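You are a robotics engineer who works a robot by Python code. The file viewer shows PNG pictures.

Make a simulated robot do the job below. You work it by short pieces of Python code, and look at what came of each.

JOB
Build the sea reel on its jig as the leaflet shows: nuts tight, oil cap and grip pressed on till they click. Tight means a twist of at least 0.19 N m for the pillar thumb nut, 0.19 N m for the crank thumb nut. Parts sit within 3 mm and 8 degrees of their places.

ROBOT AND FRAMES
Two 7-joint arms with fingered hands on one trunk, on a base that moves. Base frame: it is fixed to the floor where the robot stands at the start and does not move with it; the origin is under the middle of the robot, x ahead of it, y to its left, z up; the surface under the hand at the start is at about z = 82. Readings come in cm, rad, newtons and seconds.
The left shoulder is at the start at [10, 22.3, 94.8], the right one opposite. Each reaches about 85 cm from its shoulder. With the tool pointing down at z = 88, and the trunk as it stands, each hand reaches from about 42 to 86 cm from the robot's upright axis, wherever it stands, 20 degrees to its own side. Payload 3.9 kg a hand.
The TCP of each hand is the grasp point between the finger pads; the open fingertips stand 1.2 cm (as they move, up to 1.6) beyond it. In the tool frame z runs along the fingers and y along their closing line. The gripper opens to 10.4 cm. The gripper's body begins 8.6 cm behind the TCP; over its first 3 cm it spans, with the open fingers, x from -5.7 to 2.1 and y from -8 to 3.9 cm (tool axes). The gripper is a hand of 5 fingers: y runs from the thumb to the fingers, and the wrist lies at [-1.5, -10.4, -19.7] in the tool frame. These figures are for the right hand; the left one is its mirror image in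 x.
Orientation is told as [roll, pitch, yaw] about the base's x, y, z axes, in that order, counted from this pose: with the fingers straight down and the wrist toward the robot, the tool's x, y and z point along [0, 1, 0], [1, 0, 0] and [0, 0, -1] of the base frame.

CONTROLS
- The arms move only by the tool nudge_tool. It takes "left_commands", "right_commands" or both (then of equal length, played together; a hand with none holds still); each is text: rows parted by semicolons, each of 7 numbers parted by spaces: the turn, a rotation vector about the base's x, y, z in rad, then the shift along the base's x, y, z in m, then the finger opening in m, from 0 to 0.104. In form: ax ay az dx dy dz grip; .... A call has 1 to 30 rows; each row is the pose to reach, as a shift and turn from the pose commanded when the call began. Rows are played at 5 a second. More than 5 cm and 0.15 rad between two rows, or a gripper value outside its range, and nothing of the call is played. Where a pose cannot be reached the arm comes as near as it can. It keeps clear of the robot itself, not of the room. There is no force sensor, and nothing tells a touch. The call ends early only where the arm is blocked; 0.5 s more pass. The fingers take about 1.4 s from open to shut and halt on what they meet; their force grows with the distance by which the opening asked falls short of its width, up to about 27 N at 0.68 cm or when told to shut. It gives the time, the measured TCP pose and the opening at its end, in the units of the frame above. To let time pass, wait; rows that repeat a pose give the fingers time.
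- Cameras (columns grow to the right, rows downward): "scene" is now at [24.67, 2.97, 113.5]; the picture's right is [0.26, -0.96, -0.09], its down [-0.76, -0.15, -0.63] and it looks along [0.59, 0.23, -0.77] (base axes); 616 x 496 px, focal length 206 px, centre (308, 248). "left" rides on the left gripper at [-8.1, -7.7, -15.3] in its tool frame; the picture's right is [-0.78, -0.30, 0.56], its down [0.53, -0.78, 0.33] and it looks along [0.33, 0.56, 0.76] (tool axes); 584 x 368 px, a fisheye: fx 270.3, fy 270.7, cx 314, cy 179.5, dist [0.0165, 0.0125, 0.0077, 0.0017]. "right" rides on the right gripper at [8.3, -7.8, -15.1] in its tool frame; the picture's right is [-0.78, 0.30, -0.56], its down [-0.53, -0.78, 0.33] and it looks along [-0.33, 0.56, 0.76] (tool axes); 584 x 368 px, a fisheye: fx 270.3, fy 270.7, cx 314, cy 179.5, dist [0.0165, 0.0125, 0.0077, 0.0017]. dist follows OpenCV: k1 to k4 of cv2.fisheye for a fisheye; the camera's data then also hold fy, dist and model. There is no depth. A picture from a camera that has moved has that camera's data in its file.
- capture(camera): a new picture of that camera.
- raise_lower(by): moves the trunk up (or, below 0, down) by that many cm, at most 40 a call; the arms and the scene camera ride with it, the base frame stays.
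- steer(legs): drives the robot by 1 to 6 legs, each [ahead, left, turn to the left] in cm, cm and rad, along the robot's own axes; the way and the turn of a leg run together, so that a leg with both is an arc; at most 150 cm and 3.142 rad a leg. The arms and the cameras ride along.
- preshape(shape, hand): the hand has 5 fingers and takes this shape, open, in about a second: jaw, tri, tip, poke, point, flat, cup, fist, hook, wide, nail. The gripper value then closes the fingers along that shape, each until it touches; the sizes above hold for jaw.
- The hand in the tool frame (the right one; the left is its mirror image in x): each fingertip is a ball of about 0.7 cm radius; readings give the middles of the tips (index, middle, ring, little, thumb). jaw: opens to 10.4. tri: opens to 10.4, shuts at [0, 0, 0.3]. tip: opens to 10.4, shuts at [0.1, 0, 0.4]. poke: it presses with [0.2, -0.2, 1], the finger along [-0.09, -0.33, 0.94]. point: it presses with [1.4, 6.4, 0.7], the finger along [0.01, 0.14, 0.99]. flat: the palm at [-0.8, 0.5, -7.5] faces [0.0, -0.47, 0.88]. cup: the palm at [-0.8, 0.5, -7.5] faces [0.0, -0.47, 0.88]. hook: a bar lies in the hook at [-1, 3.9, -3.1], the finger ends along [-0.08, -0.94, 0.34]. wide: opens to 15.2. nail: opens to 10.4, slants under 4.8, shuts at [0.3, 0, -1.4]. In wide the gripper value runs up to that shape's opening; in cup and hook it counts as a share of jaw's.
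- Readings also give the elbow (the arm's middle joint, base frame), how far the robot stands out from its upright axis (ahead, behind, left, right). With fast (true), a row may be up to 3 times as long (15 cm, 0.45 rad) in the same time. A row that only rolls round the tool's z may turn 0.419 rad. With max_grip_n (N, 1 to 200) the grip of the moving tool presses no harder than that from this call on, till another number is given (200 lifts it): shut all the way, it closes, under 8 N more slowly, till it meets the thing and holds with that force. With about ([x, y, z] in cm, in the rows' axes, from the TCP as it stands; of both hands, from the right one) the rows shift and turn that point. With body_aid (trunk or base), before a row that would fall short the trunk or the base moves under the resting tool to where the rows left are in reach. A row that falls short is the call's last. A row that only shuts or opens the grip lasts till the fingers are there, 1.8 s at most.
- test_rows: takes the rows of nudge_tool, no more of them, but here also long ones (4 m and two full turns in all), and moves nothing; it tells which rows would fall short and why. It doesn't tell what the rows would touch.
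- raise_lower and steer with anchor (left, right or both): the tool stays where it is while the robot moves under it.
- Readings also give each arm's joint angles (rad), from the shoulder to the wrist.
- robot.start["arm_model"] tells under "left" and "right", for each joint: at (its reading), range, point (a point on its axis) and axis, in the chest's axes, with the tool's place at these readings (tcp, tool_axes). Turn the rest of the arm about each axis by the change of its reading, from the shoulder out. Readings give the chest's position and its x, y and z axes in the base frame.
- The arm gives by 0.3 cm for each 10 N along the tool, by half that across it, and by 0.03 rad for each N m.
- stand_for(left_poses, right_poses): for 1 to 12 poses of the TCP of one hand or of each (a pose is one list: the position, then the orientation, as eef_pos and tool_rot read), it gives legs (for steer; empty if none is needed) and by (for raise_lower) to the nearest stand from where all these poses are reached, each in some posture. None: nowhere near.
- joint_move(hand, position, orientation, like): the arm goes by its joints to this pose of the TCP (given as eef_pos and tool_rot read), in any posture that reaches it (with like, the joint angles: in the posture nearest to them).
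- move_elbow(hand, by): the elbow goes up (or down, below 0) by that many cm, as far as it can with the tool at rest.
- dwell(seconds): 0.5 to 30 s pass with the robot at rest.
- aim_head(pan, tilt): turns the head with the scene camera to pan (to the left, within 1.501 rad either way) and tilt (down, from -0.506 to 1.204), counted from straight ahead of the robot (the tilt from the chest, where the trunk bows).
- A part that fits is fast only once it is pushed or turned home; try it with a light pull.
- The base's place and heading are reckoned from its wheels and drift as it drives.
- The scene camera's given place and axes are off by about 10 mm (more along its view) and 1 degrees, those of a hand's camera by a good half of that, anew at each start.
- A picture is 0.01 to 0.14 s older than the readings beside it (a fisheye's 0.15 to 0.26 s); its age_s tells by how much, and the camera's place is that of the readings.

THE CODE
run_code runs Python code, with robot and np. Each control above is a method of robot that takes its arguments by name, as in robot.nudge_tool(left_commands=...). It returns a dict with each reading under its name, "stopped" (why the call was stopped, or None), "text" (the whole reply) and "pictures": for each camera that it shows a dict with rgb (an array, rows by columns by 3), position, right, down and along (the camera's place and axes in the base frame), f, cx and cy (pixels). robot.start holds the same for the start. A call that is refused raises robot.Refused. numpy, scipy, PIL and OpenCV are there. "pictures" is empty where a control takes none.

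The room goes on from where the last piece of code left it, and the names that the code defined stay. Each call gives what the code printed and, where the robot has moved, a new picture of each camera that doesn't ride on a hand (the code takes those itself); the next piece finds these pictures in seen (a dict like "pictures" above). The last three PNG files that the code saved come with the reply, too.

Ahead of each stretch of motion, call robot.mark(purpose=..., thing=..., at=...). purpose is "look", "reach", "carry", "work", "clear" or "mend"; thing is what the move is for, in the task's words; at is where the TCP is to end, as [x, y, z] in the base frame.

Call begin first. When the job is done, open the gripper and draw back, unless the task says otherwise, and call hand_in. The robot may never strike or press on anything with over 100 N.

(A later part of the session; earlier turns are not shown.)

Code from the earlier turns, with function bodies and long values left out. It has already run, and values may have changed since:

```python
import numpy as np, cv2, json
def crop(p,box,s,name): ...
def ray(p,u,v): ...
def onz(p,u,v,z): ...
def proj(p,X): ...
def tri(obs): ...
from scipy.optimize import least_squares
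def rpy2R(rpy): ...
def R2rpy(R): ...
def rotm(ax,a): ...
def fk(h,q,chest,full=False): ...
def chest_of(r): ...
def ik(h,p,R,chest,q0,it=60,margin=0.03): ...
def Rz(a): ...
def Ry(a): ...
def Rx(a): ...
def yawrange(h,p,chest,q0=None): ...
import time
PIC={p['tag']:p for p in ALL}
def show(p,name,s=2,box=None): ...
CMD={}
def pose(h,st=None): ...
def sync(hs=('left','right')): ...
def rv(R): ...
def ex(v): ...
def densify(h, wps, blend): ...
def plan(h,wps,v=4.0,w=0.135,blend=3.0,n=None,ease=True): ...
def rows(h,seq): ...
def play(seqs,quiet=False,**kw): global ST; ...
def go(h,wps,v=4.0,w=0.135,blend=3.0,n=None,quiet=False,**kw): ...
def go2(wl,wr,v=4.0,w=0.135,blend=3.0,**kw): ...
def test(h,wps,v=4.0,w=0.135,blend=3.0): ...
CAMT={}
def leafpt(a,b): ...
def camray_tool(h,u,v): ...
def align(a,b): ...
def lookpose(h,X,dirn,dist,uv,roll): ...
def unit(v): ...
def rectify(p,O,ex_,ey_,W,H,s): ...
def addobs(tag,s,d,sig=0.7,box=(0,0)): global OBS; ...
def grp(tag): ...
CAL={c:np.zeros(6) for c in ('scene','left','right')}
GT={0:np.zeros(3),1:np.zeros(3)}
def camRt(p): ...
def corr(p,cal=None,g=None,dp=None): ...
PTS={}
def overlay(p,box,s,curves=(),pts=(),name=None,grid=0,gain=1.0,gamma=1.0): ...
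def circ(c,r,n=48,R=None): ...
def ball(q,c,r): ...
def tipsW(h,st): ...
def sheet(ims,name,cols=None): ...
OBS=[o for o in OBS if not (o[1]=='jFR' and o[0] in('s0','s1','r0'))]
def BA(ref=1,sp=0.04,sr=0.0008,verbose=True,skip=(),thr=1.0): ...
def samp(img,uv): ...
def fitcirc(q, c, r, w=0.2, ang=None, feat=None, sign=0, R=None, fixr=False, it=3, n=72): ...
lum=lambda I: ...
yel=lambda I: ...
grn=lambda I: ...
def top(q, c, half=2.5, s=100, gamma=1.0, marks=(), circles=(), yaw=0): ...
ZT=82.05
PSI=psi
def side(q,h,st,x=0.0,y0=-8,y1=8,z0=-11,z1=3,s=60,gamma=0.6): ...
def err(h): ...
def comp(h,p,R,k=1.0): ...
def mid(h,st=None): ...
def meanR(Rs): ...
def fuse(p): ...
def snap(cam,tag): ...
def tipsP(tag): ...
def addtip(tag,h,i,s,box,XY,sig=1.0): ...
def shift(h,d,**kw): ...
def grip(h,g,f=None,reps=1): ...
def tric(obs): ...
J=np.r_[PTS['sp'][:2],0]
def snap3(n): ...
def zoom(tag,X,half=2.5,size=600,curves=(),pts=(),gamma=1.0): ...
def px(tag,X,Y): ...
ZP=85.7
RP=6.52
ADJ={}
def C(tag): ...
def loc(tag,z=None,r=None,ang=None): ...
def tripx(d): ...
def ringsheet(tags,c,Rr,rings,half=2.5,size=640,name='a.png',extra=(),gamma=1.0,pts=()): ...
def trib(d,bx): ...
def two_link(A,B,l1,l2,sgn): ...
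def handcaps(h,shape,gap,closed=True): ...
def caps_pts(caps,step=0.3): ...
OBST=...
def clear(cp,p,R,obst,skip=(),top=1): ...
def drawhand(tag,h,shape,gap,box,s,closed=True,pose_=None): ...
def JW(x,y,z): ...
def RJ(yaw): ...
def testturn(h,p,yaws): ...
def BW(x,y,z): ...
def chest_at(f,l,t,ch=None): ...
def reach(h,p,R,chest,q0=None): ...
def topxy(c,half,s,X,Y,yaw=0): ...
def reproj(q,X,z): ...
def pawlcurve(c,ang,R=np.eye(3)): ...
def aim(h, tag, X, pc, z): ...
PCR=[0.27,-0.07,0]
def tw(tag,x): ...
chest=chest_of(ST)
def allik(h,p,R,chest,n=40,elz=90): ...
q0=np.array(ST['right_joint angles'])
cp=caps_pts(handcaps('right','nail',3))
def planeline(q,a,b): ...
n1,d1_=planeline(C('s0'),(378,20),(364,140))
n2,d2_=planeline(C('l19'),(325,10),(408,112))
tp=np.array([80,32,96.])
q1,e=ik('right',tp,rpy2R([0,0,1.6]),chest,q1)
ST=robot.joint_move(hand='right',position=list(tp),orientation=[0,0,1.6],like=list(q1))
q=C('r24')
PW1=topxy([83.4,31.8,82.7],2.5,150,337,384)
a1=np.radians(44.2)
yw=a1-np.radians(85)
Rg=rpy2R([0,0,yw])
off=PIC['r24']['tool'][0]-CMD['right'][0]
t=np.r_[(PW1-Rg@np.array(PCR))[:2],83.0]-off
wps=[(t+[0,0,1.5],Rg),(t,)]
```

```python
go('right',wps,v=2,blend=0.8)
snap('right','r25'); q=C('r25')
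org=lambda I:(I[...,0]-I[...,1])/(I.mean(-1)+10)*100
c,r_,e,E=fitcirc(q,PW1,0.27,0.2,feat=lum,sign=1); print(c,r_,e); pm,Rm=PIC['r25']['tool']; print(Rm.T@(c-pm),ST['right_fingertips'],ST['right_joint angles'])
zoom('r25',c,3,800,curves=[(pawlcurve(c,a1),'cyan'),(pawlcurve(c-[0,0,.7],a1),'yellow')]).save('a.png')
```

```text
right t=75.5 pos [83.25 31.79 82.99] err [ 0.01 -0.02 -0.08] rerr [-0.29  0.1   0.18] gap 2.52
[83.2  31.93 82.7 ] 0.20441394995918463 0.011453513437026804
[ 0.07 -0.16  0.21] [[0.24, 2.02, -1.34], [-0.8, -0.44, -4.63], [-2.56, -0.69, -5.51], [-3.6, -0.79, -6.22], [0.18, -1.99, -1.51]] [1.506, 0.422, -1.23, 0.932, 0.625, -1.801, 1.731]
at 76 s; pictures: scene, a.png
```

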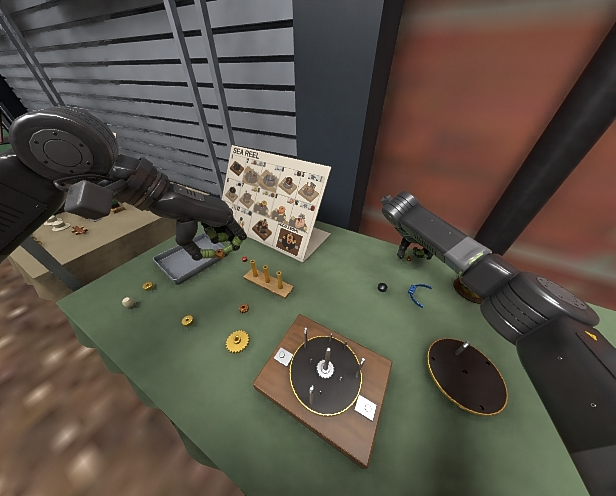

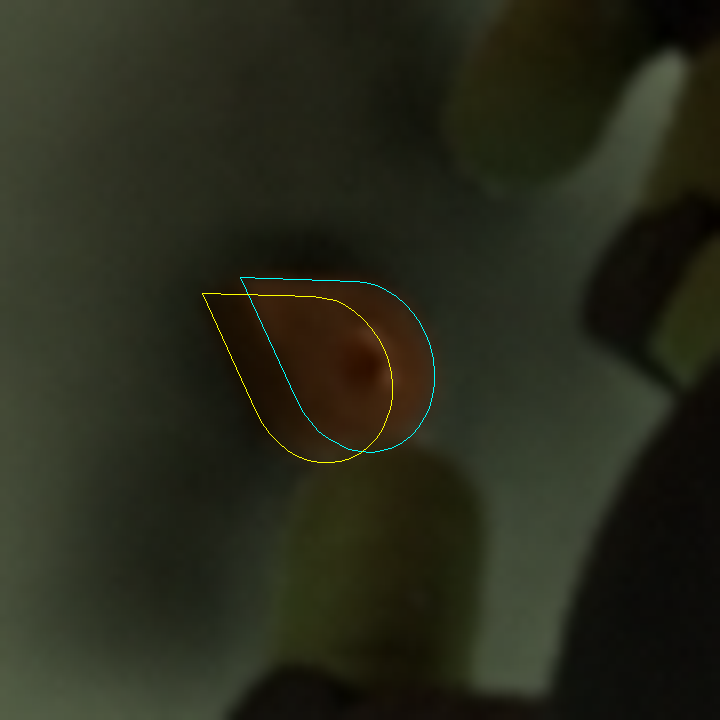

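```python
cc=np.array([83.24,31.98,82.8])
t=aim('right','r25',cc,[0.27,-0.05,0],81.02)
go('right',[(t+[0,0,0.9],),(t,)],v=0.9,blend=0)
snap('right','r26')
grip('right',0,5)
snap('right','r27')
robot.mark(purpose='carry',thing='second pawl',at=list(JW(0,3.1,85.2)))
go('right',[(CMD['right'][0]+[0,0,3.2],)],v=0.9)
print(ST['right_fingertips'])
snap('right','r28')
sheet([zoom(t,tw(t,[0.25,0,-1.4]),2.5,620,curves=[(pawlcurve(tw(t,[0.27,-0.05,-1.45]),a1),'cyan')],gamma=0.55) for t in ('r26','r27','r28')],'a.png')
```

```text
right t=76.8 pos [83.07 31.71 81.21] err [-0.   -0.07  0.03] rerr [-0.32 -0.02  0.18] gap 2.52
right t=77.6 pos [83.09 31.73 81.2 ] err [ 0.02 -0.05  0.02] rerr [-0.12  0.03  0.06] gap 1.54
tips [0.34, 1.27, -1.4] [0.18, -1.52, -1.41]
right t=79.2 pos [83.05 31.79 84.29] err [-0.02  0.01 -0.09] rerr [-0.34  0.14  0.35] gap 1.09
[[0.27, 1.22, -1.4], [-0.85, -0.28, -5.7], [-2.53, -0.58, -6.45], [-3.72, -0.67, -6.9], [0.24, -1.46, -1.52]]
at 79 s; pictures: scene, a.png
```

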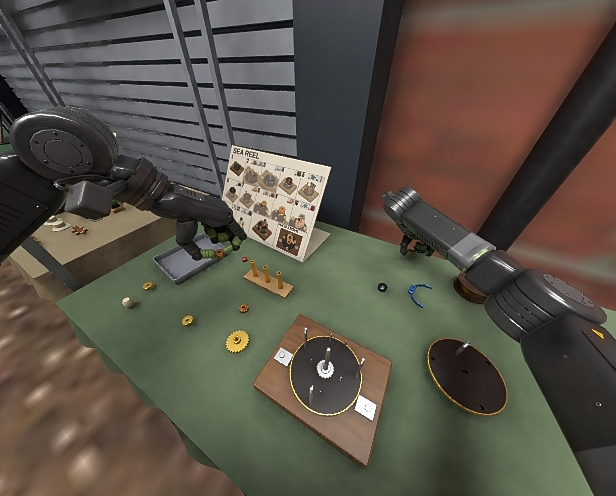

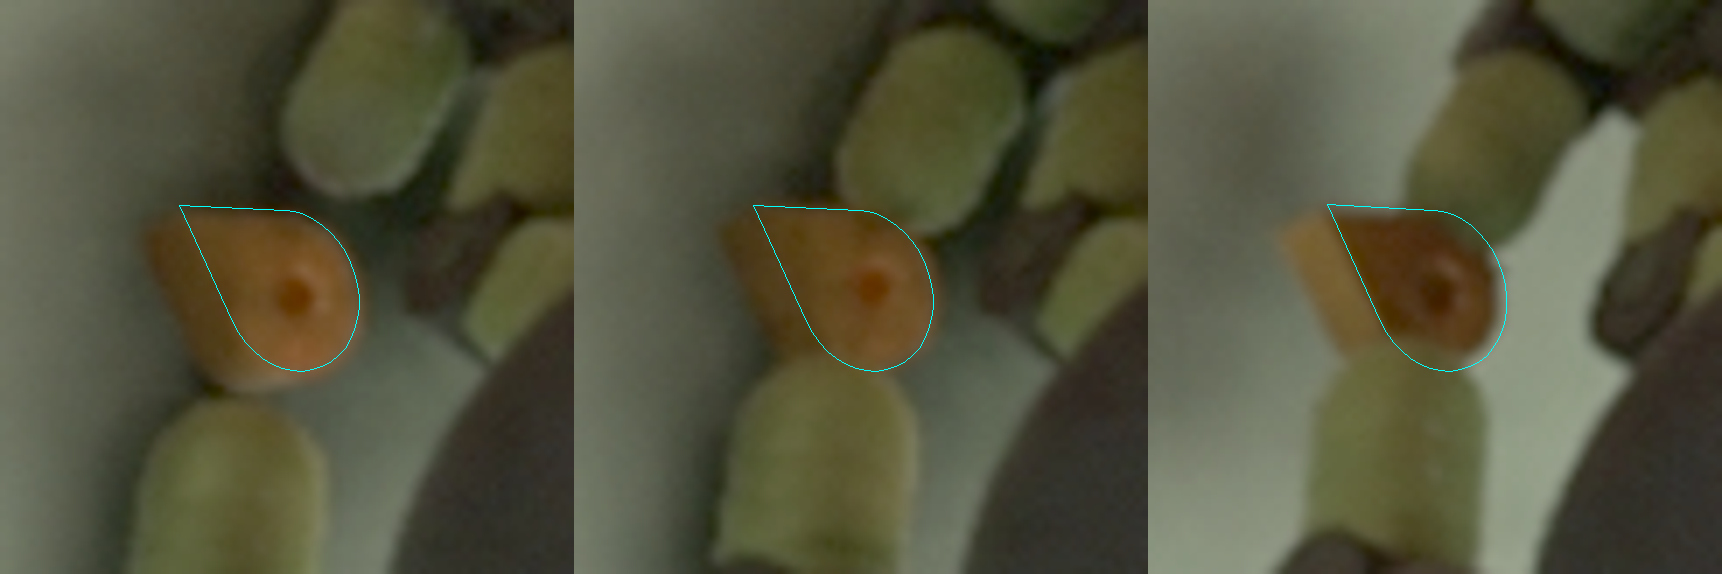

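```python
def mount(h):
    t,Rc=CAMT[h]; return t+Rc@CAL[h][:3],Rc@ex(CAL[h][3:])
def toJ(X): return (np.atleast_2d(X)-J)@Rz(PSI)
def clearW(cp,p,R,obst,skip=(),top=1): return clear(cp,toJ(p)[0],Rz(-PSI)@R,obst,skip,top)
def seg_clear(a,b,X,r):
    d=b-a; s=np.clip((X-a)@d/(d@d),0,1); return (np.linalg.norm(X-(a+s[:,None]*d),axis=1)-r).min()
def tableobs():
    o=[]
    for n,(c,r,z1) in TAB.items(): k=toJ(np.r_[c,0])[0]; o.append((n,k[0],k[1],r,80,z1))
    return o+[('table',0,0,200,70,ZT)]
TAB={'plate':((55,12),7,88.5),'cover':((34,1.5),5,83.6),'spool':((81.7,13.4),5,86.5),'spool2':((59.6,-9.6),5,86.5),'p1':((47.7,55.7),1,89),'p2':((47,60.2),1,89),'p3':((46.3,64.6),1,89),'gear':((30.8,52.7),3,83.6),'pin':((37.1,58.5),1.3,83.1),'crank':((42.5,-13),6,86),'foot':((64,-23),4,88.5),'bn':((67,34),1.5,83.6)}
def observer(h,X,other,az,el,dist=(17,24),shape=('nail',1.3),obst=None,n=6000,seed=0,Rref=None,wR=2.0,keep=5,minc=2.0,mino=2.5):
    # other: (points, radii) of the working hand in the base frame; az, el in degrees (jig frame)
    rg=np.random.default_rng(seed); tm,Rm=mount(h); cp=caps_pts(handcaps(h,*shape),1.2); obst=(obst or OBST)+tableobs()
    own=np.array([k not in('cam','wrist') for k in cp[2]]); Rref=CMD[h][1] if Rref is None else Rref
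    chest=chest_of(ST); head=chest[0]+chest[1]@np.array([9,0,22.]); res=[]
    for k in range(n):
        a=np.radians(rg.uniform(*az))+PSI; e=np.radians(rg.uniform(*el)); D=rg.uniform(*dist)
        u=np.array([np.cos(a)*np.cos(e),np.sin(a)*np.cos(e),np.sin(e)]); o=X+u*D
        pu,pv=rg.uniform(45,540),rg.uniform(45,323)
        if np.hypot(pu-314,pv-179.5)>265: continue
        dt=camray_tool(h,pu,pv); dt=Rm@CAMT[h][1].T@dt
        if seg_clear(tm+dt*2,tm+dt*D,cp[0][own],cp[1][own])<2.0: continue
        R=rotm(u,rg.uniform(-0.9,0.9))@align(Rref@dt,-u)@Rref; p=o-R@tm
        c=clearW(cp,p,R,obst)[0]
        if c[0]<minc: continue
        W=p+cp[0]@R.T
        dmin=(np.linalg.norm(W[:,None]-other[0][None],axis=2)-cp[1][:,None]-other[1][None]).min()
        if dmin<mino: continue
        if (np.linalg.norm(W-head,axis=1)-cp[1]).min()<13: continue
        Wc=(W-chest[0])@chest[1]
        if ((Wc[:,0]-cp[1]<17)&(np.abs(Wc[:,1])<20)&(Wc[:,2]>-22)).any(): continue
        vis=seg_clear(X+u*1.3,o,other[2],other[3])
        if vis<0.5: continue
        res.append((D+wR*np.linalg.norm(rv(R@Rref.T))*3-min(dmin,5)*0.5,p,R,dict(az=round(np.degrees(a-PSI)),el=round(np.degrees(e)),D=round(D,1),px=(round(pu),round(pv)),c=c,dmin=round(dmin,1),vis=round(vis,1))))
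    res.sort(key=lambda r:r[0]); out=[]
    for r in res[:40]:
        q,e=ik(h,r[1],r[2],chest,ST[h+'_joint angles'],it=80,margin=0.12)
        if e<0.05 and fk(h,q,chest,True)[2][3][2]>92:
            out.append(r[1:]); print(r[1],R2rpy(r[2]),r[3],q)
        if len(out)>=keep: break
    return out
def sweep(h,shape,gap,p,R,up=12):
    cp=caps_pts(handcaps(h,shape,gap),1.2); W=p+cp[0]@R.T
    return np.vstack([W+[0,0,z] for z in np.linspace(0,up,5)]),np.tile(cp[1],5),W,cp[1]
# in-hand pose of the left pawl
def inhand(tag,z,c0,r=0.27,w=0.2):
    q=C(tag); pm,Rm=PIC[tag]['tool']; pm=pm+ADJ.get(tag,0)
    c,r_,e,E=fitcirc(q,pm+Rm@np.r_[c0,z],r,w,feat=lum,sign=1,R=Rm); return Rm.T@(c-pm),r_,e
print(inhand('l23',-1.42,[-0.5,0]),inhand('l24',-1.42,[-0.5,0]),inhand('r28',-1.45,[0.35,0]))
q=C('s24'); sheet([zoom('s24',tw('l24',[-0.45,0,-1.42]),3,600,curves=[(pawlcurve(tw('l24',[-0.45,0,-1.42]),-0.395-np.radians(85)),'cyan')]),zoom('l24',tw('l24',[-0.45,0,-1.42]),2,600,curves=[(pawlcurve(tw('l24',[-0.45,0,-1.42]),-0.395-np.radians(85)),'cyan')])],'a.png')
RL=RJ(-185); pL=JW(0,-3.1,86.55)-RL@np.array([-0.45,0,-1.42])
print(clearW(caps_pts(handcaps('left','nail',1.2)),pL,RL,OBST,top=5))
t=time.time()
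ob=observer('right',JW(0,-3.1,87),sweep('left','nail',1.2,pL,RL),(-135,-85),(15,36),Rref=rpy2R([0,-0.3,1.0])); print(time.time()-t)
```

```text
(array([-0.51, -0.02, -1.42]), np.float64(0.2610586179547833), np.float64(0.031641821475042256)) (array([-0.49, -0.03, -1.42]), np.float64(0.2712678328237189), np.float64(0.023070691817233153)) (array([ 0.29, -0.09, -1.45]), np.float64(0.19997013344076892), np.float64(0.01219034248582507))
[(0.09, 'plate', 'ttip'), (0.78, 'stR', 'ttip'), (1.04, 'board', 'ttip'), (1.1, 'ratch', 'itip'), (1.34, 'spindle', 'palm')]
4.7092835903167725
at 79 s; pictures: a.png
```

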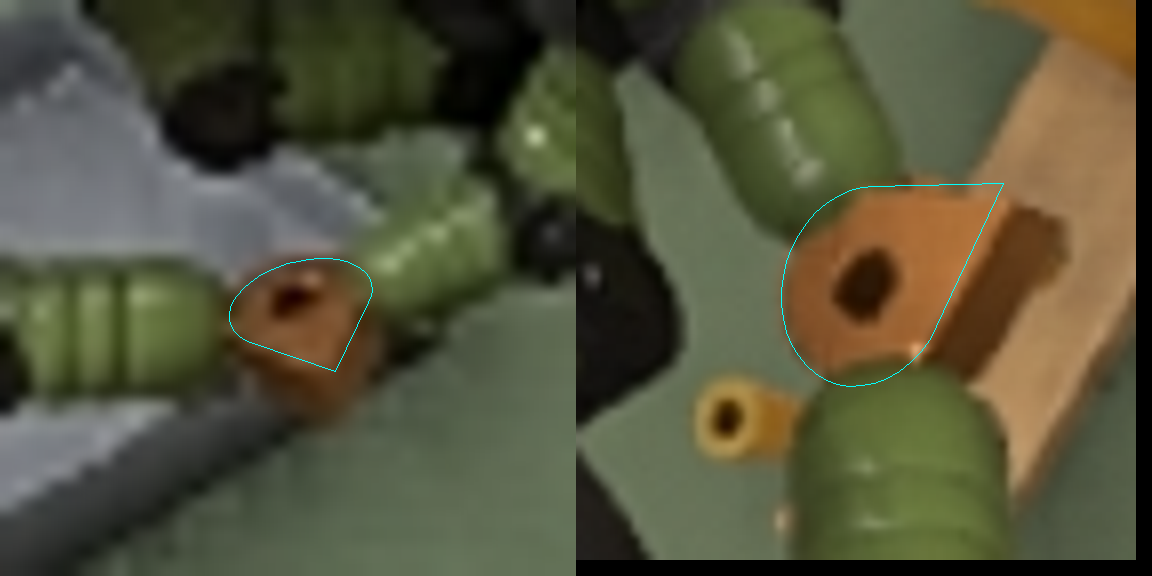

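```python
RL=RJ(-182); pL=JW(0,-3.1,86.55)-RL@np.array([-0.48,0,-1.42])
print(clearW(caps_pts(handcaps('left','nail',1.2)),pL,RL,OBST,top=5))
sw=sweep('left','nail',1.2,pL,RL)
for az in range(-180,181,15):
    print(az,[round(seg_clear(JW(0,-3.1,87)+u*1.3,JW(0,-3.1,87)+u*22,sw[2],sw[3]),1) for el in (10,20,30,40) for u in [Rz(PSI+np.radians(az))@Ry(-np.radians(el))@np.array([1.,0,0])]],end='; ')
print()
print(toJ(chest_of(ST)[0]),toJ(fk('right',ST['right_joint angles'],chest_of(ST),True)[2][1]),toJ(fk('left',ST['left_joint angles'],chest_of(ST),True)[2][1]))
```

```text
[(0.09, 'plate', 'ttip'), (0.66, 'stR', 'rtip'), (1.04, 'board', 'ttip'), (1.19, 'ratch', 'itip'), (1.38, 'spindle', 'palm')]
-180 [np.float64(-0.5), np.float64(-0.6), np.float64(-0.3), np.float64(-0.7)]; -165 [np.float64(0.0), np.float64(-0.2), np.float64(-0.1), np.float64(-0.2)]; -150 [np.float64(-0.2), np.float64(-0.7), np.float64(-0.4), np.float64(-0.7)]; -135 [np.float64(0.3), np.float64(-0.2), np.float64(-0.2), np.float64(-0.6)]; -120 [np.float64(0.3), np.float64(-0.3), np.float64(-0.3), np.float64(-0.4)]; -105 [np.float64(0.8), np.float64(0.4), np.float64(-0.3), np.float64(-0.4)]; -90 [np.float64(1.0), np.float64(0.8), np.float64(0.3), np.float64(-0.6)]; -75 [np.float64(0.8), np.float64(0.8), np.float64(0.4), np.float64(-0.0)]; -60 [np.float64(0.5), np.float64(0.6), np.float64(0.6), np.float64(0.2)]; -45 [np.float64(0.2), np.float64(0.3), np.float64(0.5), np.float64(0.5)]; -30 [np.float64(-0.1), np.float64(0.1), np.float64(0.3), np.float64(0.4)]; -15 [np.float64(-0.3), np.float64(-0.3), np.float64(-0.4), np.float64(-0.7)]; 0 [np.float64(-0.2), np.float64(-0.3), np.float64(-0.5), np.float64(-0.9)]; 15 [np.float64(0.0), np.float64(0.2), np.float64(0.4), np.float64(0.2)]; 30 [np.float64(0.3), np.float64(0.4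), np.float64(0.5), np.float64(0.7)]; 45 [np.float64(0.6), np.float64(0.7), np.float64(0.8), np.float64(0.9)]; 60 [np.float64(0.8), np.float64(0.9), np.float64(1.0), np.float64(1.1)]; 75 [np.float64(1.1), np.float64(1.2), np.float64(1.2), np.float64(1.2)]; 90 [np.float64(1.3), np.float64(1.4), np.float64(1.4), np.float64(1.4)]; 105 [np.float64(1.1), np.float64(1.2), np.float64(1.2), np.float64(1.3)]; 120 [np.float64(0.9), np.float64(0.9), np.float64(1.0), np.float64(1.1)]; 135 [np.float64(0.6), np.float64(0.7), np.float64(0.8), np.float64(0.9)]; 150 [np.float64(0.3), np.float64(0.5), np.float64(0.6), np.float64(0.8)]; 165 [np.float64(0.1), np.float64(0.2), np.float64(0.3), np.float64(-0.1)]; 180 [np.float64(-0.5), np.float64(-0.6), np.float64(-0.3), np.float64(-0.7)]; 
[[-27.73 -11.97 107.12]] [[-13.63 -29.86 106.55]] [[-35.1    9.25 106.6 ]]
at 79 s; pictures: none, as the robot has not moved
```

```python
import inspect
def observer(h,X,other,az,el,dist=(17,24),shape=('nail',1.3),obst=None,n=6000,seed=0,Rref=None,wR=2.0,keep=5,minc=2.0,mino=2.5,chest=None,q0=None,minvis=0.4):
    rg=np.random.default_rng(seed); tm,Rm=mount(h); cp=caps_pts(handcaps(h,*shape),1.2); obst=(obst or OBST)+tableobs()
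    own=np.array([k not in('cam','wrist') for k in cp[2]]); Rref=CMD[h][1] if Rref is None else Rref
    chest=chest or chest_of(ST); head=chest[0]+chest[1]@np.array([9,0,22.]); res=[]; why={}
    def no(k): why[k]=why.get(k,0)+1
    for k in range(n):
        a=np.radians(rg.uniform(*az))+PSI; e=np.radians(rg.uniform(*el)); D=rg.uniform(*dist)
        u=np.array([np.cos(a)*np.cos(e),np.sin(a)*np.cos(e),np.sin(e)]); o=X+u*D
        pu,pv=rg.uniform(45,540),rg.uniform(45,323)
        if np.hypot(pu-314,pv-179.5)>265: continue
        vis=seg_clear(X+u*1.3,o,other[2],other[3])
        if vis<minvis: no('vis'); continue
        dt=camray_tool(h,pu,pv); dt=Rm@CAMT[h][1].T@dt
        if seg_clear(tm+dt*2,tm+dt*D,cp[0][own],cp[1][own])<2.0: no('own'); continue
        R=rotm(u,rg.uniform(-1.2,1.2))@align(Rref@dt,-u)@Rref; p=o-R@tm
        c=clearW(cp,p,R,obst)[0]
        if c[0]<minc: no('obst'); continue
        W=p+cp[0]@R.T
        if (np.linalg.norm(W-head,axis=1)-cp[1]).min()<13: no('head'); continue
        Wc=(W-chest[0])@chest[1]
        if ((Wc[:,0]-cp[1]<16)&(np.abs(Wc[:,1])<20)&(Wc[:,2]>-18)).any(): no('chest'); continue
        dmin=(np.linalg.norm(W[:,None]-other[0][None],axis=2)-cp[1][:,None]-other[1][None]).min()
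        if dmin<mino: no('other'); continue
        res.append((D+wR*np.linalg.norm(rv(R@Rref.T))*3-min(dmin,5)*0.5,p,R,dict(az=round(np.degrees(a-PSI)),el=round(np.degrees(e)),D=round(D,1),px=(round(pu),round(pv)),c=c,dmin=round(float(dmin),1),vis=round(float(vis),1))))
    res.sort(key=lambda r:r[0]); out=[]; print(why,len(res))
    for r in res[:80]:
        q,e=ik(h,r[1],r[2],chest,ST[h+'_joint angles'] if q0 is None else q0,it=80,margin=0.12)
        el_=fk(h,q,chest,True)[2][3]
        if e<0.05 and el_[2]>92:
            out.append(r[1:]); print(r[1],R2rpy(r[2]),r[3],q,el_)
        if len(out)>=keep: break
    return out
chC=chest_at(8.5,0,0)
ob=observer('right',JW(0,-3.1,87),sw,(-100,-45),(15,38),Rref=rpy2R([0,-0.3,1.0]),chest=chC,q0=[1.5,0.8,-1,2,1.6,-1.5,0])
for h,p,y in (('right',(81.7,13.4,86),0.1),('right',(70,26,81.3),0.1),('right',(70,26,81.3),1.7),('right',(70,26,81.3),-1.4),('left',(70,26,81.3),-1.4),('left',(70,26,81.3),1.7),('right',(64,-23,85),-0.5),('right',(57.5,-21,82),0),('left',(19,85,83),0.8),('left',(48.7,72.6,82),-0.5)):
    q,e=reach(h,p,rpy2R([0,0,y]),chC); print(h,p,y,round(e,2),q)
```

```text
{'own': 1575, 'obst': 2185, 'vis': 1777, 'other': 218} 48
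[54.01 33.67 85.27] [-0.03 -0.32  1.88] {'az': -50, 'el': 33, 'D': 19.2, 'px': (123, 59), 'c': (3.13, 'table', 'tprox'), 'dmin': 5.3, 'vis': 0.6} [ 1.22  0.46 -0.98  1.49  1.82 -1.21 -0.93] [42.17 -4.91 93.17]
[53.63 33.12 86.4 ] [-0.13 -0.29  1.91] {'az': -56, 'el': 36, 'D': 18.8, 'px': (136, 57), 'c': (3.54, 'board', 'itip'), 'dmin': 3.7, 'vis': 0.4} [ 1.23  0.51 -0.98  1.6   1.76 -1.16 -0.91] [41.89 -6.41 93.62]
[55.17 32.47 85.14] [ 0.01 -0.27  1.82] {'az': -49, 'el': 34, 'D': 20.2, 'px': (116, 55), 'c': (3.22, 'table', 'tprox'), 'dmin': 5.3, 'vis': 0.6} [ 1.25  0.47 -0.99  1.47  1.79 -1.23 -0.87] [42.46 -5.15 93.98]
[53.66 32.06 85.37] [ 0.19 -0.3   1.72] {'az': -49, 'el': 36, 'D': 21.0, 'px': (116, 105), 'c': (3.31, 'table', 'tprox'), 'dmin': 5.4, 'vis': 0.6} [ 1.23  0.48 -0.98  1.44  1.88 -1.26 -0.76] [42.24 -5.3  93.6 ]
[52.55 33.73 87.6 ] [-0.02 -0.44  1.89] {'az': -55, 'el': 35, 'D': 19.9, 'px': (124, 104), 'c': (3.62, 'board', 'ttip'), 'dmin': 3.4, 'vis': 0.5} [ 1.18  0.49 -0.92  1.54  1.91 -1.18 -0.94] [41.49 -5.9  92.42]
right (81.7, 13.4, 86) 0.1 0.0 [ 1.57  0.45 -1.24  0.9   0.98 -1.12  0.53]
right (70, 26, 81.3) 0.1 0.0 [ 1.45  0.42 -1.33  1.41  0.75 -1.32  1.06]
right (70, 26, 81.3) 1.7 0.0 [ 1.54  0.27 -1.27  0.67  1.87 -1.34 -1.23]
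right (70, 26, 81.3) -1.4 0.0 [ 1.56 -0.2  -1.26  0.39  0.63 -1.89  2.05]
left (70, 26, 81.3) -1.4 3.0 [ 1.55 -0.16 -1.22  0.41  1.74 -1.22 -1.13]
left (70, 26, 81.3) 1.7 6.93 [ 1.57 -0.37 -1.32  0.48  0.76 -1.8   2.32]
right (64, -23, 85) -0.5 0.01 [ 1.31  1.43 -1.16  1.6   1.01 -1.16  0.93]
right (57.5, -21, 82) 0 0.0 [ 1.18  1.67 -1.23  1.78  1.33 -0.76  0.41]
left (19, 85, 83) 0.8 0.0 [ 1.41  2.28 -1.61  2.23  1.06 -0.74  0.87]
left (48.7, 72.6, 82) -0.5 0.0 [ 1.15  1.31 -1.03  1.62  1.72 -0.98 -0.49]
at 79 s; pictures: none, as the robot has not moved
```

```python
wps=[((80,32.5,93),rpy2R([0,0,-0.3])),((62,36,99),rpy2R([0,0,1.2]))]
print(test('right',wps))
go('right',wps,v=4.2)
ST=robot.steer(legs=[[-1.72,11.1,-0.495]]); print(ST['robot x, y, heading'],ST['stopped'])
ST=robot.aim_head(pan=0.05,tilt=0.9); print(ST['text']); sync()
CURG=4; GT[4]=np.zeros(3)
snap3(29)
sheet([show(PIC['l29'],'a.png',2),show(PIC['r29'],'a.png',2)],'a.png',1)
```

```text
every row is in reach
right fingertips at the last pose, as now bent (base frame): [[62.2, 37.1, 100.3], [62.7, 35.3, 104.6], [64.1, 34.5, 105.3], [65.2, 34.0, 105.8], [61.2, 34.7, 100.4]]
right t=82.7 pos [61.98 36.06 98.9 ] err [-0.02  0.06 -0.1 ] rerr [-0.02 -0.36  0.06] gap 1.03
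[5.08, 25.83, 0.162] None
time_s: 85.8
left_eef_pos: [45.74, 49.68, 102.96]
left_tool_rot: [-0.005, 0.005, -0.894]
left_finger_gap: 1.1
left_shape: nail
left_fingertips: [[-0.32, 1.19, -1.4], [0.89, -0.38, -5.47], [2.5, -0.63, -6.16], [3.75, -0.73, -6.72], [-0.23, -1.43, -1.5]]
left_joint angles: [1.662, 0.942, -0.951, 1.932, 1.78, -1.477, -0.023]
left_elbow: [22.3, 76.94, 106.9]
right_eef_pos: [59.19, 18.46, 98.97]
right_tool_rot: [-0.005, -0.004, 0.697]
right_finger_gap: 1.04
right_shape: nail
right_fingertips: [[0.27, 1.22, -1.4], [-0.96, -0.28, -5.43], [-2.55, -0.57, -6.17], [-3.66, -0.67, -6.59], [0.23, -1.39, -1.49]]
right_joint angles: [1.607, 0.808, -1.033, 1.866, 1.325, -1.456, 0.457]
right_elbow: [40.48, -14.13, 105.29]
trunk travel left (down, up): [-19.0, 20.1]
robot x, y, heading: [5.08, 25.83, 0.162]
stands out: [57.9, 41.8, 55.7, 52.6]
chest position: [6.03, 25.69, 107.32]
chest axes: [[0.9762, 0.16, -0.1465], [-0.1618, 0.9868, -0.0002], [0.1445, 0.0239, 0.9892]]
head pan, tilt: [0.051, 0.901]
at 86 s; pictures: scene, a.png
```

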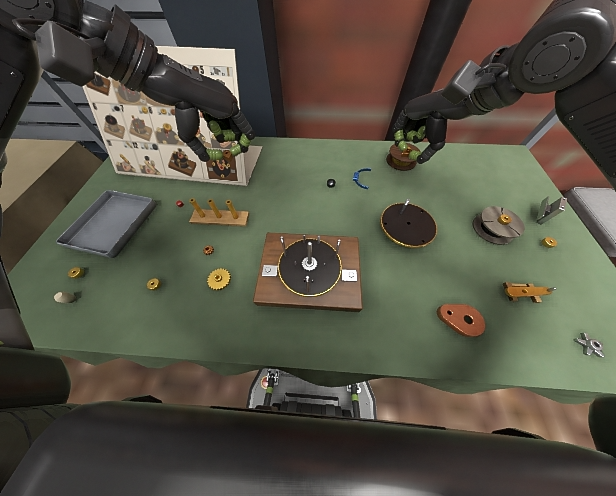

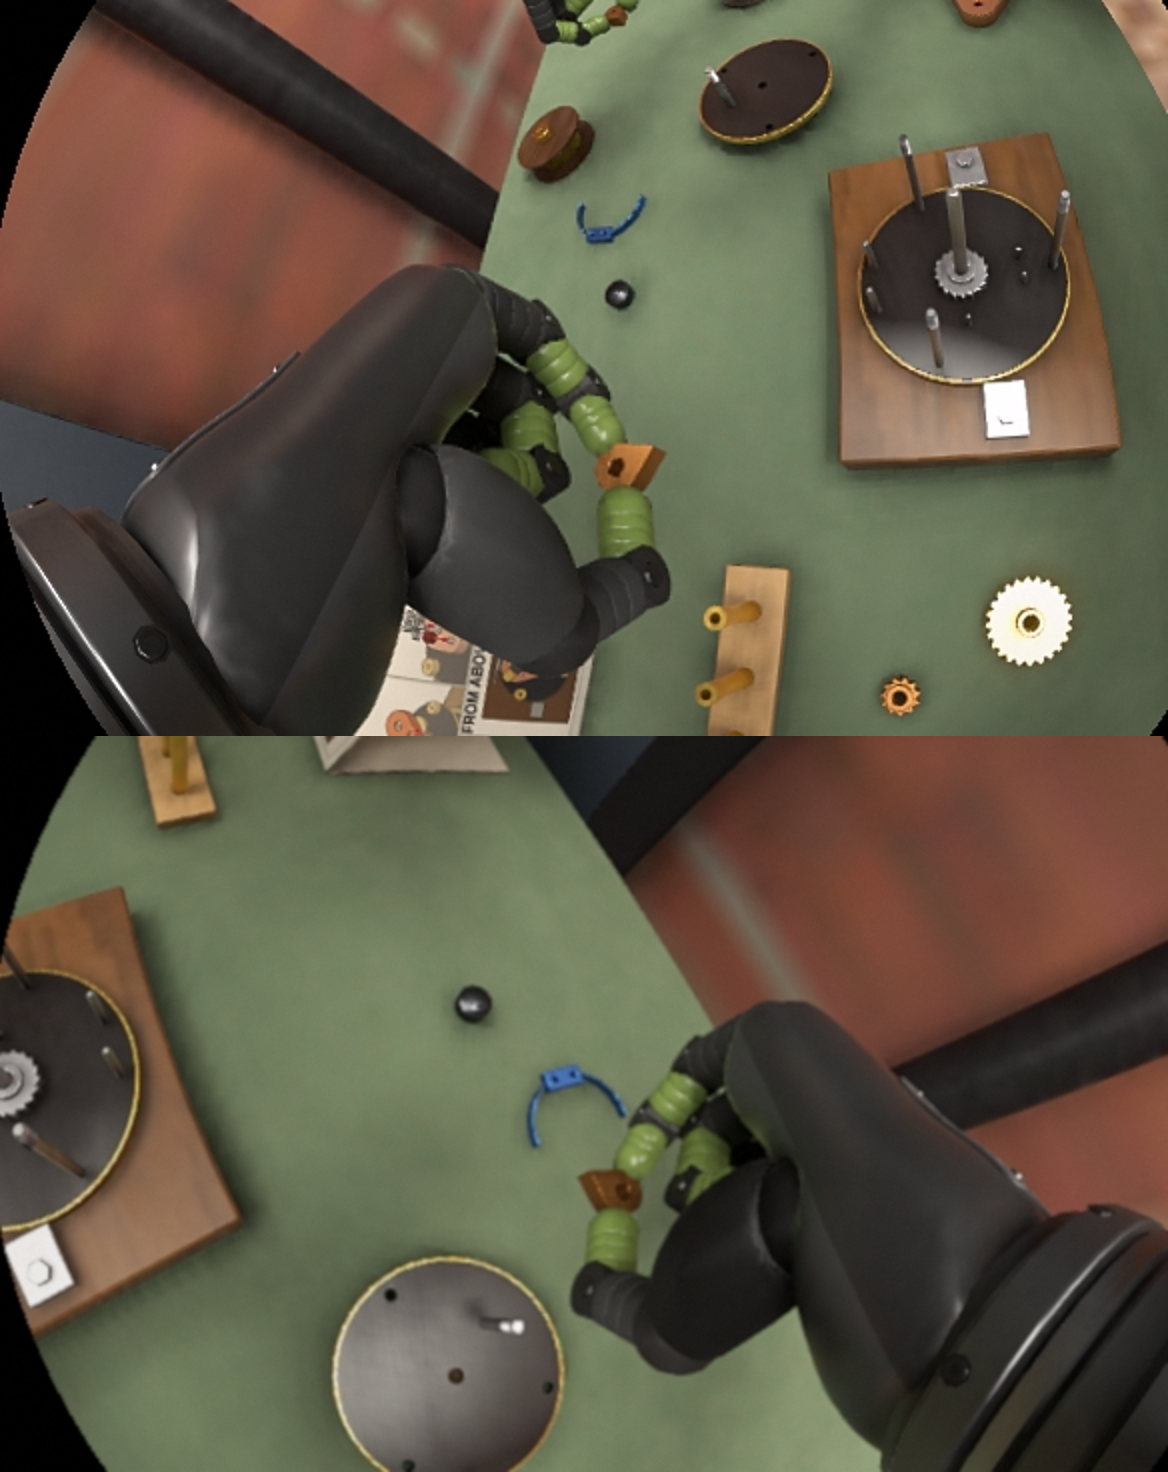

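```python
addobs('l29',2,dict(sp=(953,192),stL=(932,313),stR=(905,139),stF=(1064,195),jBL=(840,461),jFL=(1119,448),jFR=(1048,133),jBR=(829,173),p1=(715,618),p2=(706,693),gear=(1029,623),pin=(900,697),pc=(762,85),spool=(542,135),rkFR=(789,570),rkBR=(727,565)),0.5)
addobs('r29',2,dict(pc=(456,640),ph2=(391,559),ph1=(548,651),jBR=(241,484),jBL=(121,151),stR=(20,395),lBR=(330,37),lback=(508,35)),0.5)
addobs('l19',2,dict(spool=(1043,325)),0.5); OBS=[o for o in OBS if o[0]!='l19']
BA(sp=0.06,verbose=False,thr=1.0)
ims=[]
for t,box,s in (('l29',(405,55,565,240),6),('s29',(245,220,375,320),8)):
    q=C(t); ims.append(overlay(q,box,s,[(proj(q,circ(J+[0,0,ZP],RP,90)),'cyan')],[(proj(q,np.array([PTS[n] for n in 'sp stL stR stF fL fR pwL pwR sgL sgR jFL jFR jBL jBR cL1 cL2 cL3 cR1 cR2 cR3'.split()])),'red')],gamma=0.7))
sheet(ims,'a.png')
```

```text
scene [-0.61 -0.4  -0.94] [-0.09 -0.68 -0.91] sd [0.07 0.07 0.07] [0.09 0.08 0.07]
left [-0.15 -0.4   1.39] [-0.04  0.05  0.33] sd [0.04 0.06 0.07] [0.09 0.08 0.08]
right [ 0.95 -0.14 -0.  ] [ 0.51  0.3  -0.37] sd [0.05 0.06 0.09] [0.1  0.1  0.07]
g 0 [0.1 0.3] 0.25310561678190674
g 4 [-0.02 -0.2 ] 0.030594790490045806
l0 rms 0.33 [-0.02 -0.03  0.  ] [('gear', array([-1.1,  0.8]))]
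l1 rms 0.34 [-0.   -0.02  0.  ] []
l2 rms 0.25 [ 0.02 -0.02 -0.01] []
l29 rms 0.51 [0.04 0.   0.02] [('jFL', array([ 0.6, -0.9])), ('spool', array([-0.2, -1.6]))]
l3 rms 0.70 [ 0.04  0.05 -0.03] [('lTL', array([0.2, 1.1]))]
l4 rms 0.16 [-0.06  0.    0.  ] []
l5 rms 0.24 [-0.    0.02  0.01] []
r0 rms 0.25 [ 0.   -0.01 -0.01] []
r1 rms 0.37 [-0.04 -0.04  0.  ] [('jFR', array([0.5, 1. ])), ('jBR', array([ 1.1, -0.3])), ('jBL', array([ 0.1, -1.1])), ('rkFR', array([0.3, 1. ]))]
r29 rms 0.47 [-0.04 -0.    0.02] [('lBR', array([-1.7, -0.5]))]
r4 rms 0.34 [ 0.05 -0.03 -0.01] [('spool2', array([-0.7, -1. ]))]
s0 rms 0.45 [-0.03  0.04  0.03] [('jBR', array([-1.6,  0.1])), ('lback', array([-1.4,  0.4]))]
s1 rms 0.23 [ 0.06 -0.   -0.04] []
s2 rms 0.44 [-0.02  0.    0.01] [('jFL', array([ 0.1, -1. ])), ('jBR', array([-1. ,  0.7])), ('rkFR', array([-1.8,  0.4]))]
s4 rms 0.26 [0.01 0.04 0.  ] []
tips [[0.7, -0.7], [-0.7, -1.6], [-0.9, 2.4], [-0.7, 0.7], [-0.0, -0.6], [-0.6, -1.2], [0.3, -0.1], [0.1, -0.0], [1.0, 0.2], [0.0, -0.4]]
at 86 s; pictures: none, as the robot has not moved
```

View /workdir/runs/start0/a.png

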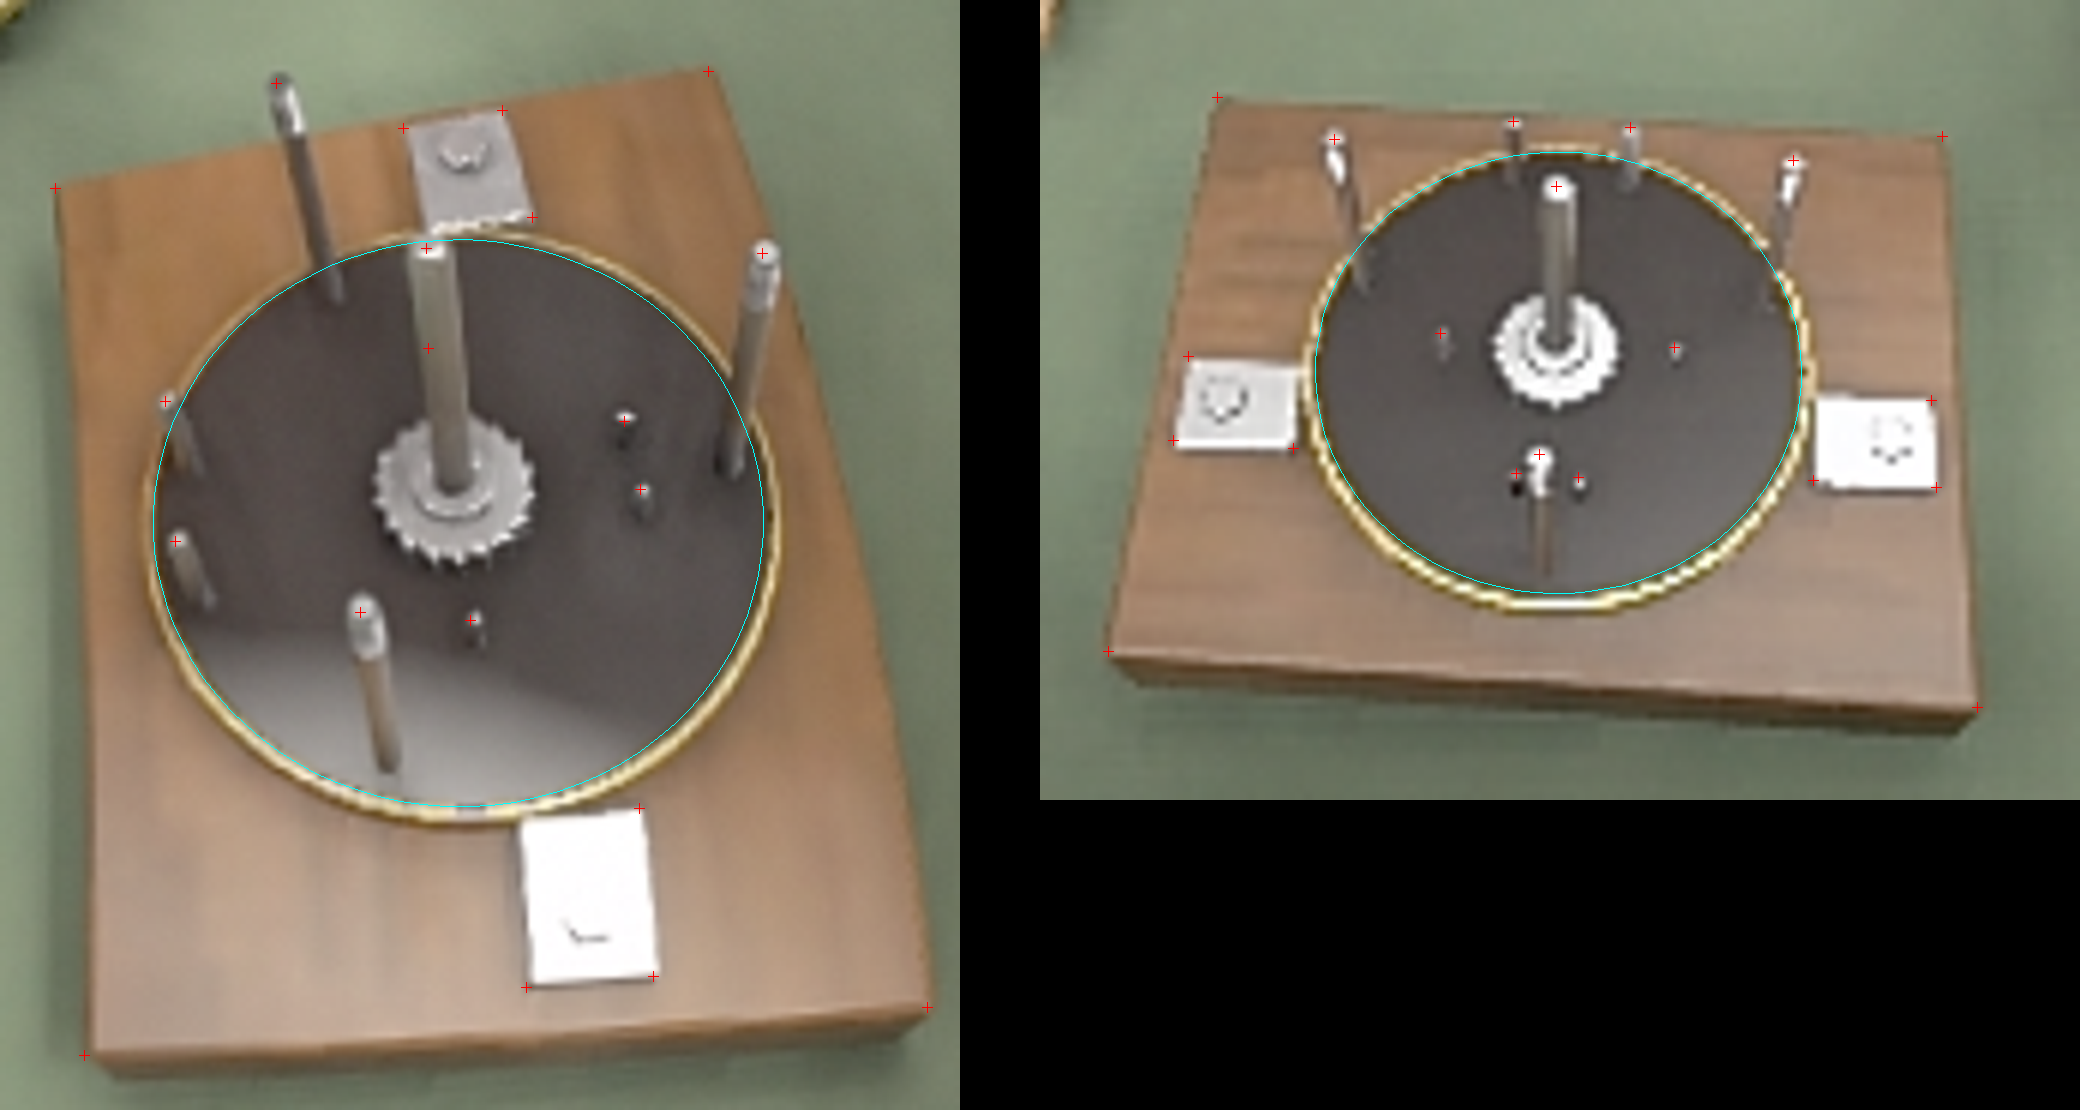

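```python
addobs('s29',8,{k:(x-1040,y) for k,(x,y) in dict(sp=(1559,187),stL=(1335,139),stR=(1794,163),stF=(1541,457),cL1=(1190,360),cL2=(1174,446),cL3=(1294,451),cR1=(1933,402),cR2=(1937,491),cR3=(1816,485),jFL=(1108,650),jFR=(1978,708),jBL=(1216,98),jBR=(1943,138)).items()},0.3,(245,220))
addobs('l29',6,dict(sp=(429,248),stL=(364,609),stF=(766,254),stR=(281,82),sgR=(626,418),sgL=(641,490),pwL=(475,617),fL=(179,539),fR=(168,401),cL1=(532,984),cL2=(657,975),cL3=(642,808),cR1=(406,127),cR2=(505,110),cR3=(535,218),jBL=(90,1056),jFL=(934,1004),jBR=(54,187),jFR=(711,68)),0.3,(405,55))
GT[4]=np.zeros(3); GT[1]=np.array([0,0.2,0.]); BA(ref=4,sp=0.06,verbose=False,thr=1.5); GT[4]=np.zeros(3); GT[2]=GT[3]=np.zeros(3)
JM=dict(sp=(0,0,94.5),stL=(1.984,5.45,93),stR=(1.984,-5.45,93),stF=(-5.8,0,93),fL=(5.58,1.6,88.6),fR=(5.58,-1.6,88.6),pwL=(0,3.1,86.7),pwR=(0,-3.1,86.7),sgL=(-3.8,0.8,86.7),sgR=(-3.8,-0.8,86.7))
s=least_squares(lambda x:np.concatenate([(Rz(x[2])@np.array(v))[:2]+x[:2]-PTS[n][:2] for n,v in JM.items()]),[37,33,0.16])
J=np.r_[s.x[:2],0]; PSI=s.x[2]; print(J,np.degrees(PSI),np.round(s.fun,2)); 
for n in JM: print(n,toJ(PTS[n])[0])
RL=RJ(-182); pL=JW(0,-3.1,86.55)-RL@np.array([-0.48,0,-1.42]); sw=sweep('left','nail',1.2,pL,RL)
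ob=observer('right',JW(0,-3.1,87),sw,(-75,-45),(22,38),Rref=rpy2R([0,-0.3,1.5]),minc=2.5,mino=4,n=8000)
```

```text
scene [-0.62 -0.39 -0.94] [-0.06 -0.66 -0.92] sd [0.07 0.07 0.07] [0.08 0.08 0.07]
left [-0.15 -0.39  1.39] [-0.01  0.05  0.33] sd [0.04 0.06 0.07] [0.09 0.08 0.07]
right [ 0.94 -0.13 -0.02] [ 0.53  0.31 -0.37] sd [0.05 0.06 0.09] [0.1  0.1  0.07]
g 0 [0.13 0.44] 0.26857578381679087
g 1 [0.03 0.15] 0.005993598558932384
l0 rms 0.34 [-0.02 -0.02  0.  ] []
l1 rms 0.34 [-0.   -0.01  0.  ] []
l2 rms 0.25 [ 0.02 -0.02 -0.  ] []
l29 rms 0.31 [ 0.03  0.01 -0.01] [('spool', array([-0.4, -1.6]))]
l3 rms 0.72 [ 0.04  0.05 -0.02] []
l4 rms 0.16 [-0.06  0.01  0.01] []
l5 rms 0.24 [-0.    0.02  0.02] []
r0 rms 0.26 [ 0.   -0.01 -0.01] []
r1 rms 0.38 [-0.04 -0.04 -0.  ] []
r29 rms 0.49 [-0.05 -0.01  0.03] [('lBR', array([-1.7, -0.5]))]
r4 rms 0.36 [ 0.06 -0.03 -0.01] []
s0 rms 0.45 [-0.03  0.04  0.03] [('jBR', array([-1.6, -0. ]))]
s1 rms 0.23 [ 0.06 -0.01 -0.05] []
s2 rms 0.43 [-0.02  0.    0.01] [('rkFR', array([-1.8,  0.4]))]
s29 rms 0.18 [ 0.01  0.01 -0.  ] []
s4 rms 0.25 [0.01 0.03 0.  ] []
tips [[0.7, -0.7], [-0.7, -1.7], [-0.9, 2.3], [-0.7, 0.6], [-0.1, -0.7], [-0.6, -1.4], [0.4, -0.1], [0.1, 0.0], [1.0, 0.3], [-0.0, -0.3]]
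[37.3  33.48  0.  ] 9.34489832517794 [ 0.    0.01  0.02  0.01 -0.    0.01 -0.    0.01 -0.01  0.02  0.   -0.01  0.01 -0.    0.01 -0.02 -0.   -0.   -0.02 -0.02]
sp [-0.   -0.01 94.5 ]
stL [ 1.97  5.44 92.88]
stR [ 1.99 -5.46 92.98]
stF [-5.8  -0.01 93.  ]
fL [ 5.59  1.58 88.58]
fR [ 5.58 -1.59 88.57]
pwL [-0.01  3.11 86.73]
pwR [-0.   -3.08 86.72]
sgL [-3.8   0.8  86.71]
sgR [-3.78 -0.79 86.71]
{'own': 2600, 'obst': 3076, 'vis': 1357, 'other': 633} 57
[54.82 35.58 86.29] [-0.15 -0.42  1.9 ] {'az': -50, 'el': 32, 'D': 18.0, 'px': (95, 46), 'c': (3.73, 'table', 'tprox'), 'dmin': 5.1, 'vis': 0.6} [ 1.22  0.5  -1.02  1.52  1.88 -1.05 -1.03] [41.81 -5.49 93.48]
[54.5  29.54 85.12] [-0.01 -0.29  1.68] {'az': -62, 'el': 33, 'D': 20.0, 'px': (133, 55), 'c': (3.13, 'table', 'tprox'), 'dmin': 5.7, 'vis': 0.5} [ 1.22  0.65 -1.04  1.66  1.79 -1.06 -0.75] [ 40.44 -10.09  94.83]
[56.3  29.83 86.47] [ 0.02 -0.43  1.56] {'az': -61, 'el': 31, 'D': 20.7, 'px': (85, 74), 'c': (3.64, 'plate', 'tmeta'), 'dmin': 6.6, 'vis': 0.5} [ 1.16  0.68 -0.98  1.65  1.83 -0.94 -0.75] [ 39.41 -11.04  93.74]
[56.5  31.54 87.06] [ 0.07 -0.42  1.55] {'az': -55, 'el': 35, 'D': 20.6, 'px': (63, 99), 'c': (4.52, 'table', 'tprox'), 'dmin': 6.1, 'vis': 0.5} [ 1.2   0.61 -0.98  1.59  1.83 -0.98 -0.71] [40.5  -9.13 93.89]
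[53.97 35.52 86.26] [-0.13 -0.41  2.  ] {'az': -49, 'el': 31, 'D': 19.0, 'px': (121, 52), 'c': (3.76, 'table', 'tprox'), 'dmin': 5.0, 'vis': 0.5} [ 1.23  0.46 -1.01  1.46  1.93 -1.15 -1.11] [42.27 -4.29 93.67]
at 86 s; pictures: none, as the robot has not moved
```

```python
def test2(wl,wr,v=4.0,w=0.135,blend=3.0):
    n=max(len(plan('left',wl,v,w,blend)),len(plan('right',wr,v,w,blend)))
    sl,sr=plan('left',wl,v,w,blend,n),plan('right',wr,v,w,blend,n)
    if n>30: ii=[int(i) for i in np.linspace(0,n-1,30)]; sl=[sl[i] for i in ii]; sr=[sr[i] for i in ii]
    return robot.test_rows(left_commands=rows('left',sl),right_commands=rows('right',sr))['text']
def pathclear(h,wps,shape,gap,obst=None,v=1.0,blend=3.0,skip=()):
    cp=caps_pts(handcaps(h,shape,gap),0.6); ob_=(obst or OBST)+tableobs()
    return min((clearW(cp,p,R,ob_,skip)[0]+(np.round(p,1),) for p,R,g in plan(h,wps,v,0.05,blend)),key=lambda a:a[0])
OBR=(np.array([54.8,33.3,86.4]),rpy2R([-0.1,-0.38,1.83]))
wl=[(pL+[1,5,13],RJ(-140)),(pL+[0,0,11.5],RL)]
wr=[((57,29,94),rpy2R([0,-0.25,1.45])),OBR]
print(test2(wl,wr)); print(test2(wl+[(pL,)],wr))
print(pathclear('left',wl,'nail',1.2),pathclear('right',wr,'nail',1.2))
```

```text
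every row is in reach
left fingertips at the last pose, as now bent (base frame): [[36.7, 30.0, 98.0], [38.4, 29.0, 102.0], [38.8, 27.5, 102.8], [39.1, 26.3, 103.3], [39.3, 30.3, 98.1]]
right fingertips at the last pose, as now bent (base frame): [[54.2, 33.8, 88.0], [55.7, 31.2, 91.3], [57.3, 31.0, 92.0], [58.4, 30.9, 92.5], [54.9, 31.4, 87.2]]
every row is in reach
left fingertips at the last pose, as now bent (base frame): [[36.7, 30.0, 86.5], [38.4, 29.0, 90.5], [38.8, 27.5, 91.3], [39.1, 26.3, 91.8], [39.3, 30.3, 86.6]]
right fingertips at the last pose, as now bent (base frame): [[54.2, 33.8, 88.0], [55.7, 31.2, 91.3], [57.3, 31.0, 92.0], [58.4, 30.9, 92.5], [54.9, 31.4, 87.2]]
(3.69, 'spindle', 'itip', array([38.3, 32. , 97.3])) (4.03, 'table', 'tprox', array([54.8, 33.3, 86.4]))
at 86 s; pictures: scene
```

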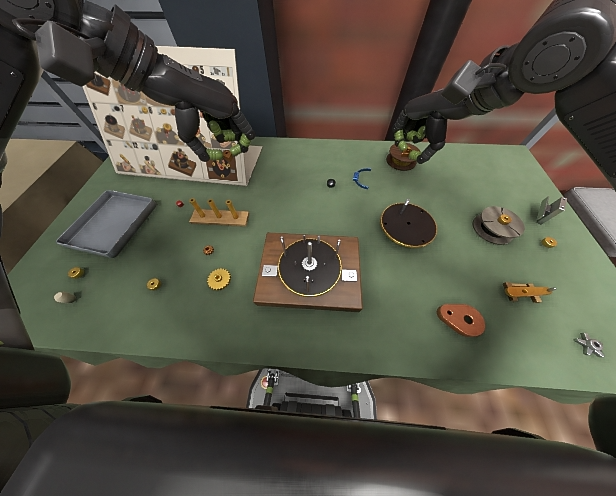

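```python
robot.mark(purpose='carry',thing='pawl',at=list(pL))
wl=[(pL+[1,5,13],RJ(-140)),(pL+[0,0,11.5],RL),(pL+[0,0,5.5],RL)]
print(pathclear('left',wl,'nail',1.2,blend=1.5))
go2(wl,wr,blend=1.5)
print(ST['right_elbow'],ST['left_elbow'])
snap3(30)
for t in ('l30','r30'): loc(t)
sheet([show(PIC['l30'],'b.png',2),show(PIC['r30'],'b.png',2)],'a.png',1)
```

```text
(0.87, 'stR', 'ttip', array([37.9, 29.9, 91. ]))
left t=90.1 pos [37.86 29.91 90.74] err [-0.01 -0.04  0.11] rerr [-0.31  0.13 -0.21] gap 1.1
right t=90.1 pos [54.82 33.39 86.33] err [ 0.02  0.09 -0.07] rerr [-0.06 -0.01  0.17] gap 1.04
[40.64, -6.33, 92.8] [37.34, 58.15, 107.54]
l30 adj [-0.  0.  0.] r 6.59 rms 0.018 n 151
r30 adj [ 0.02 -0.03  0.  ] r 6.58 rms 0.016 n 157
at 90 s; pictures: scene, b.png, a.png
```

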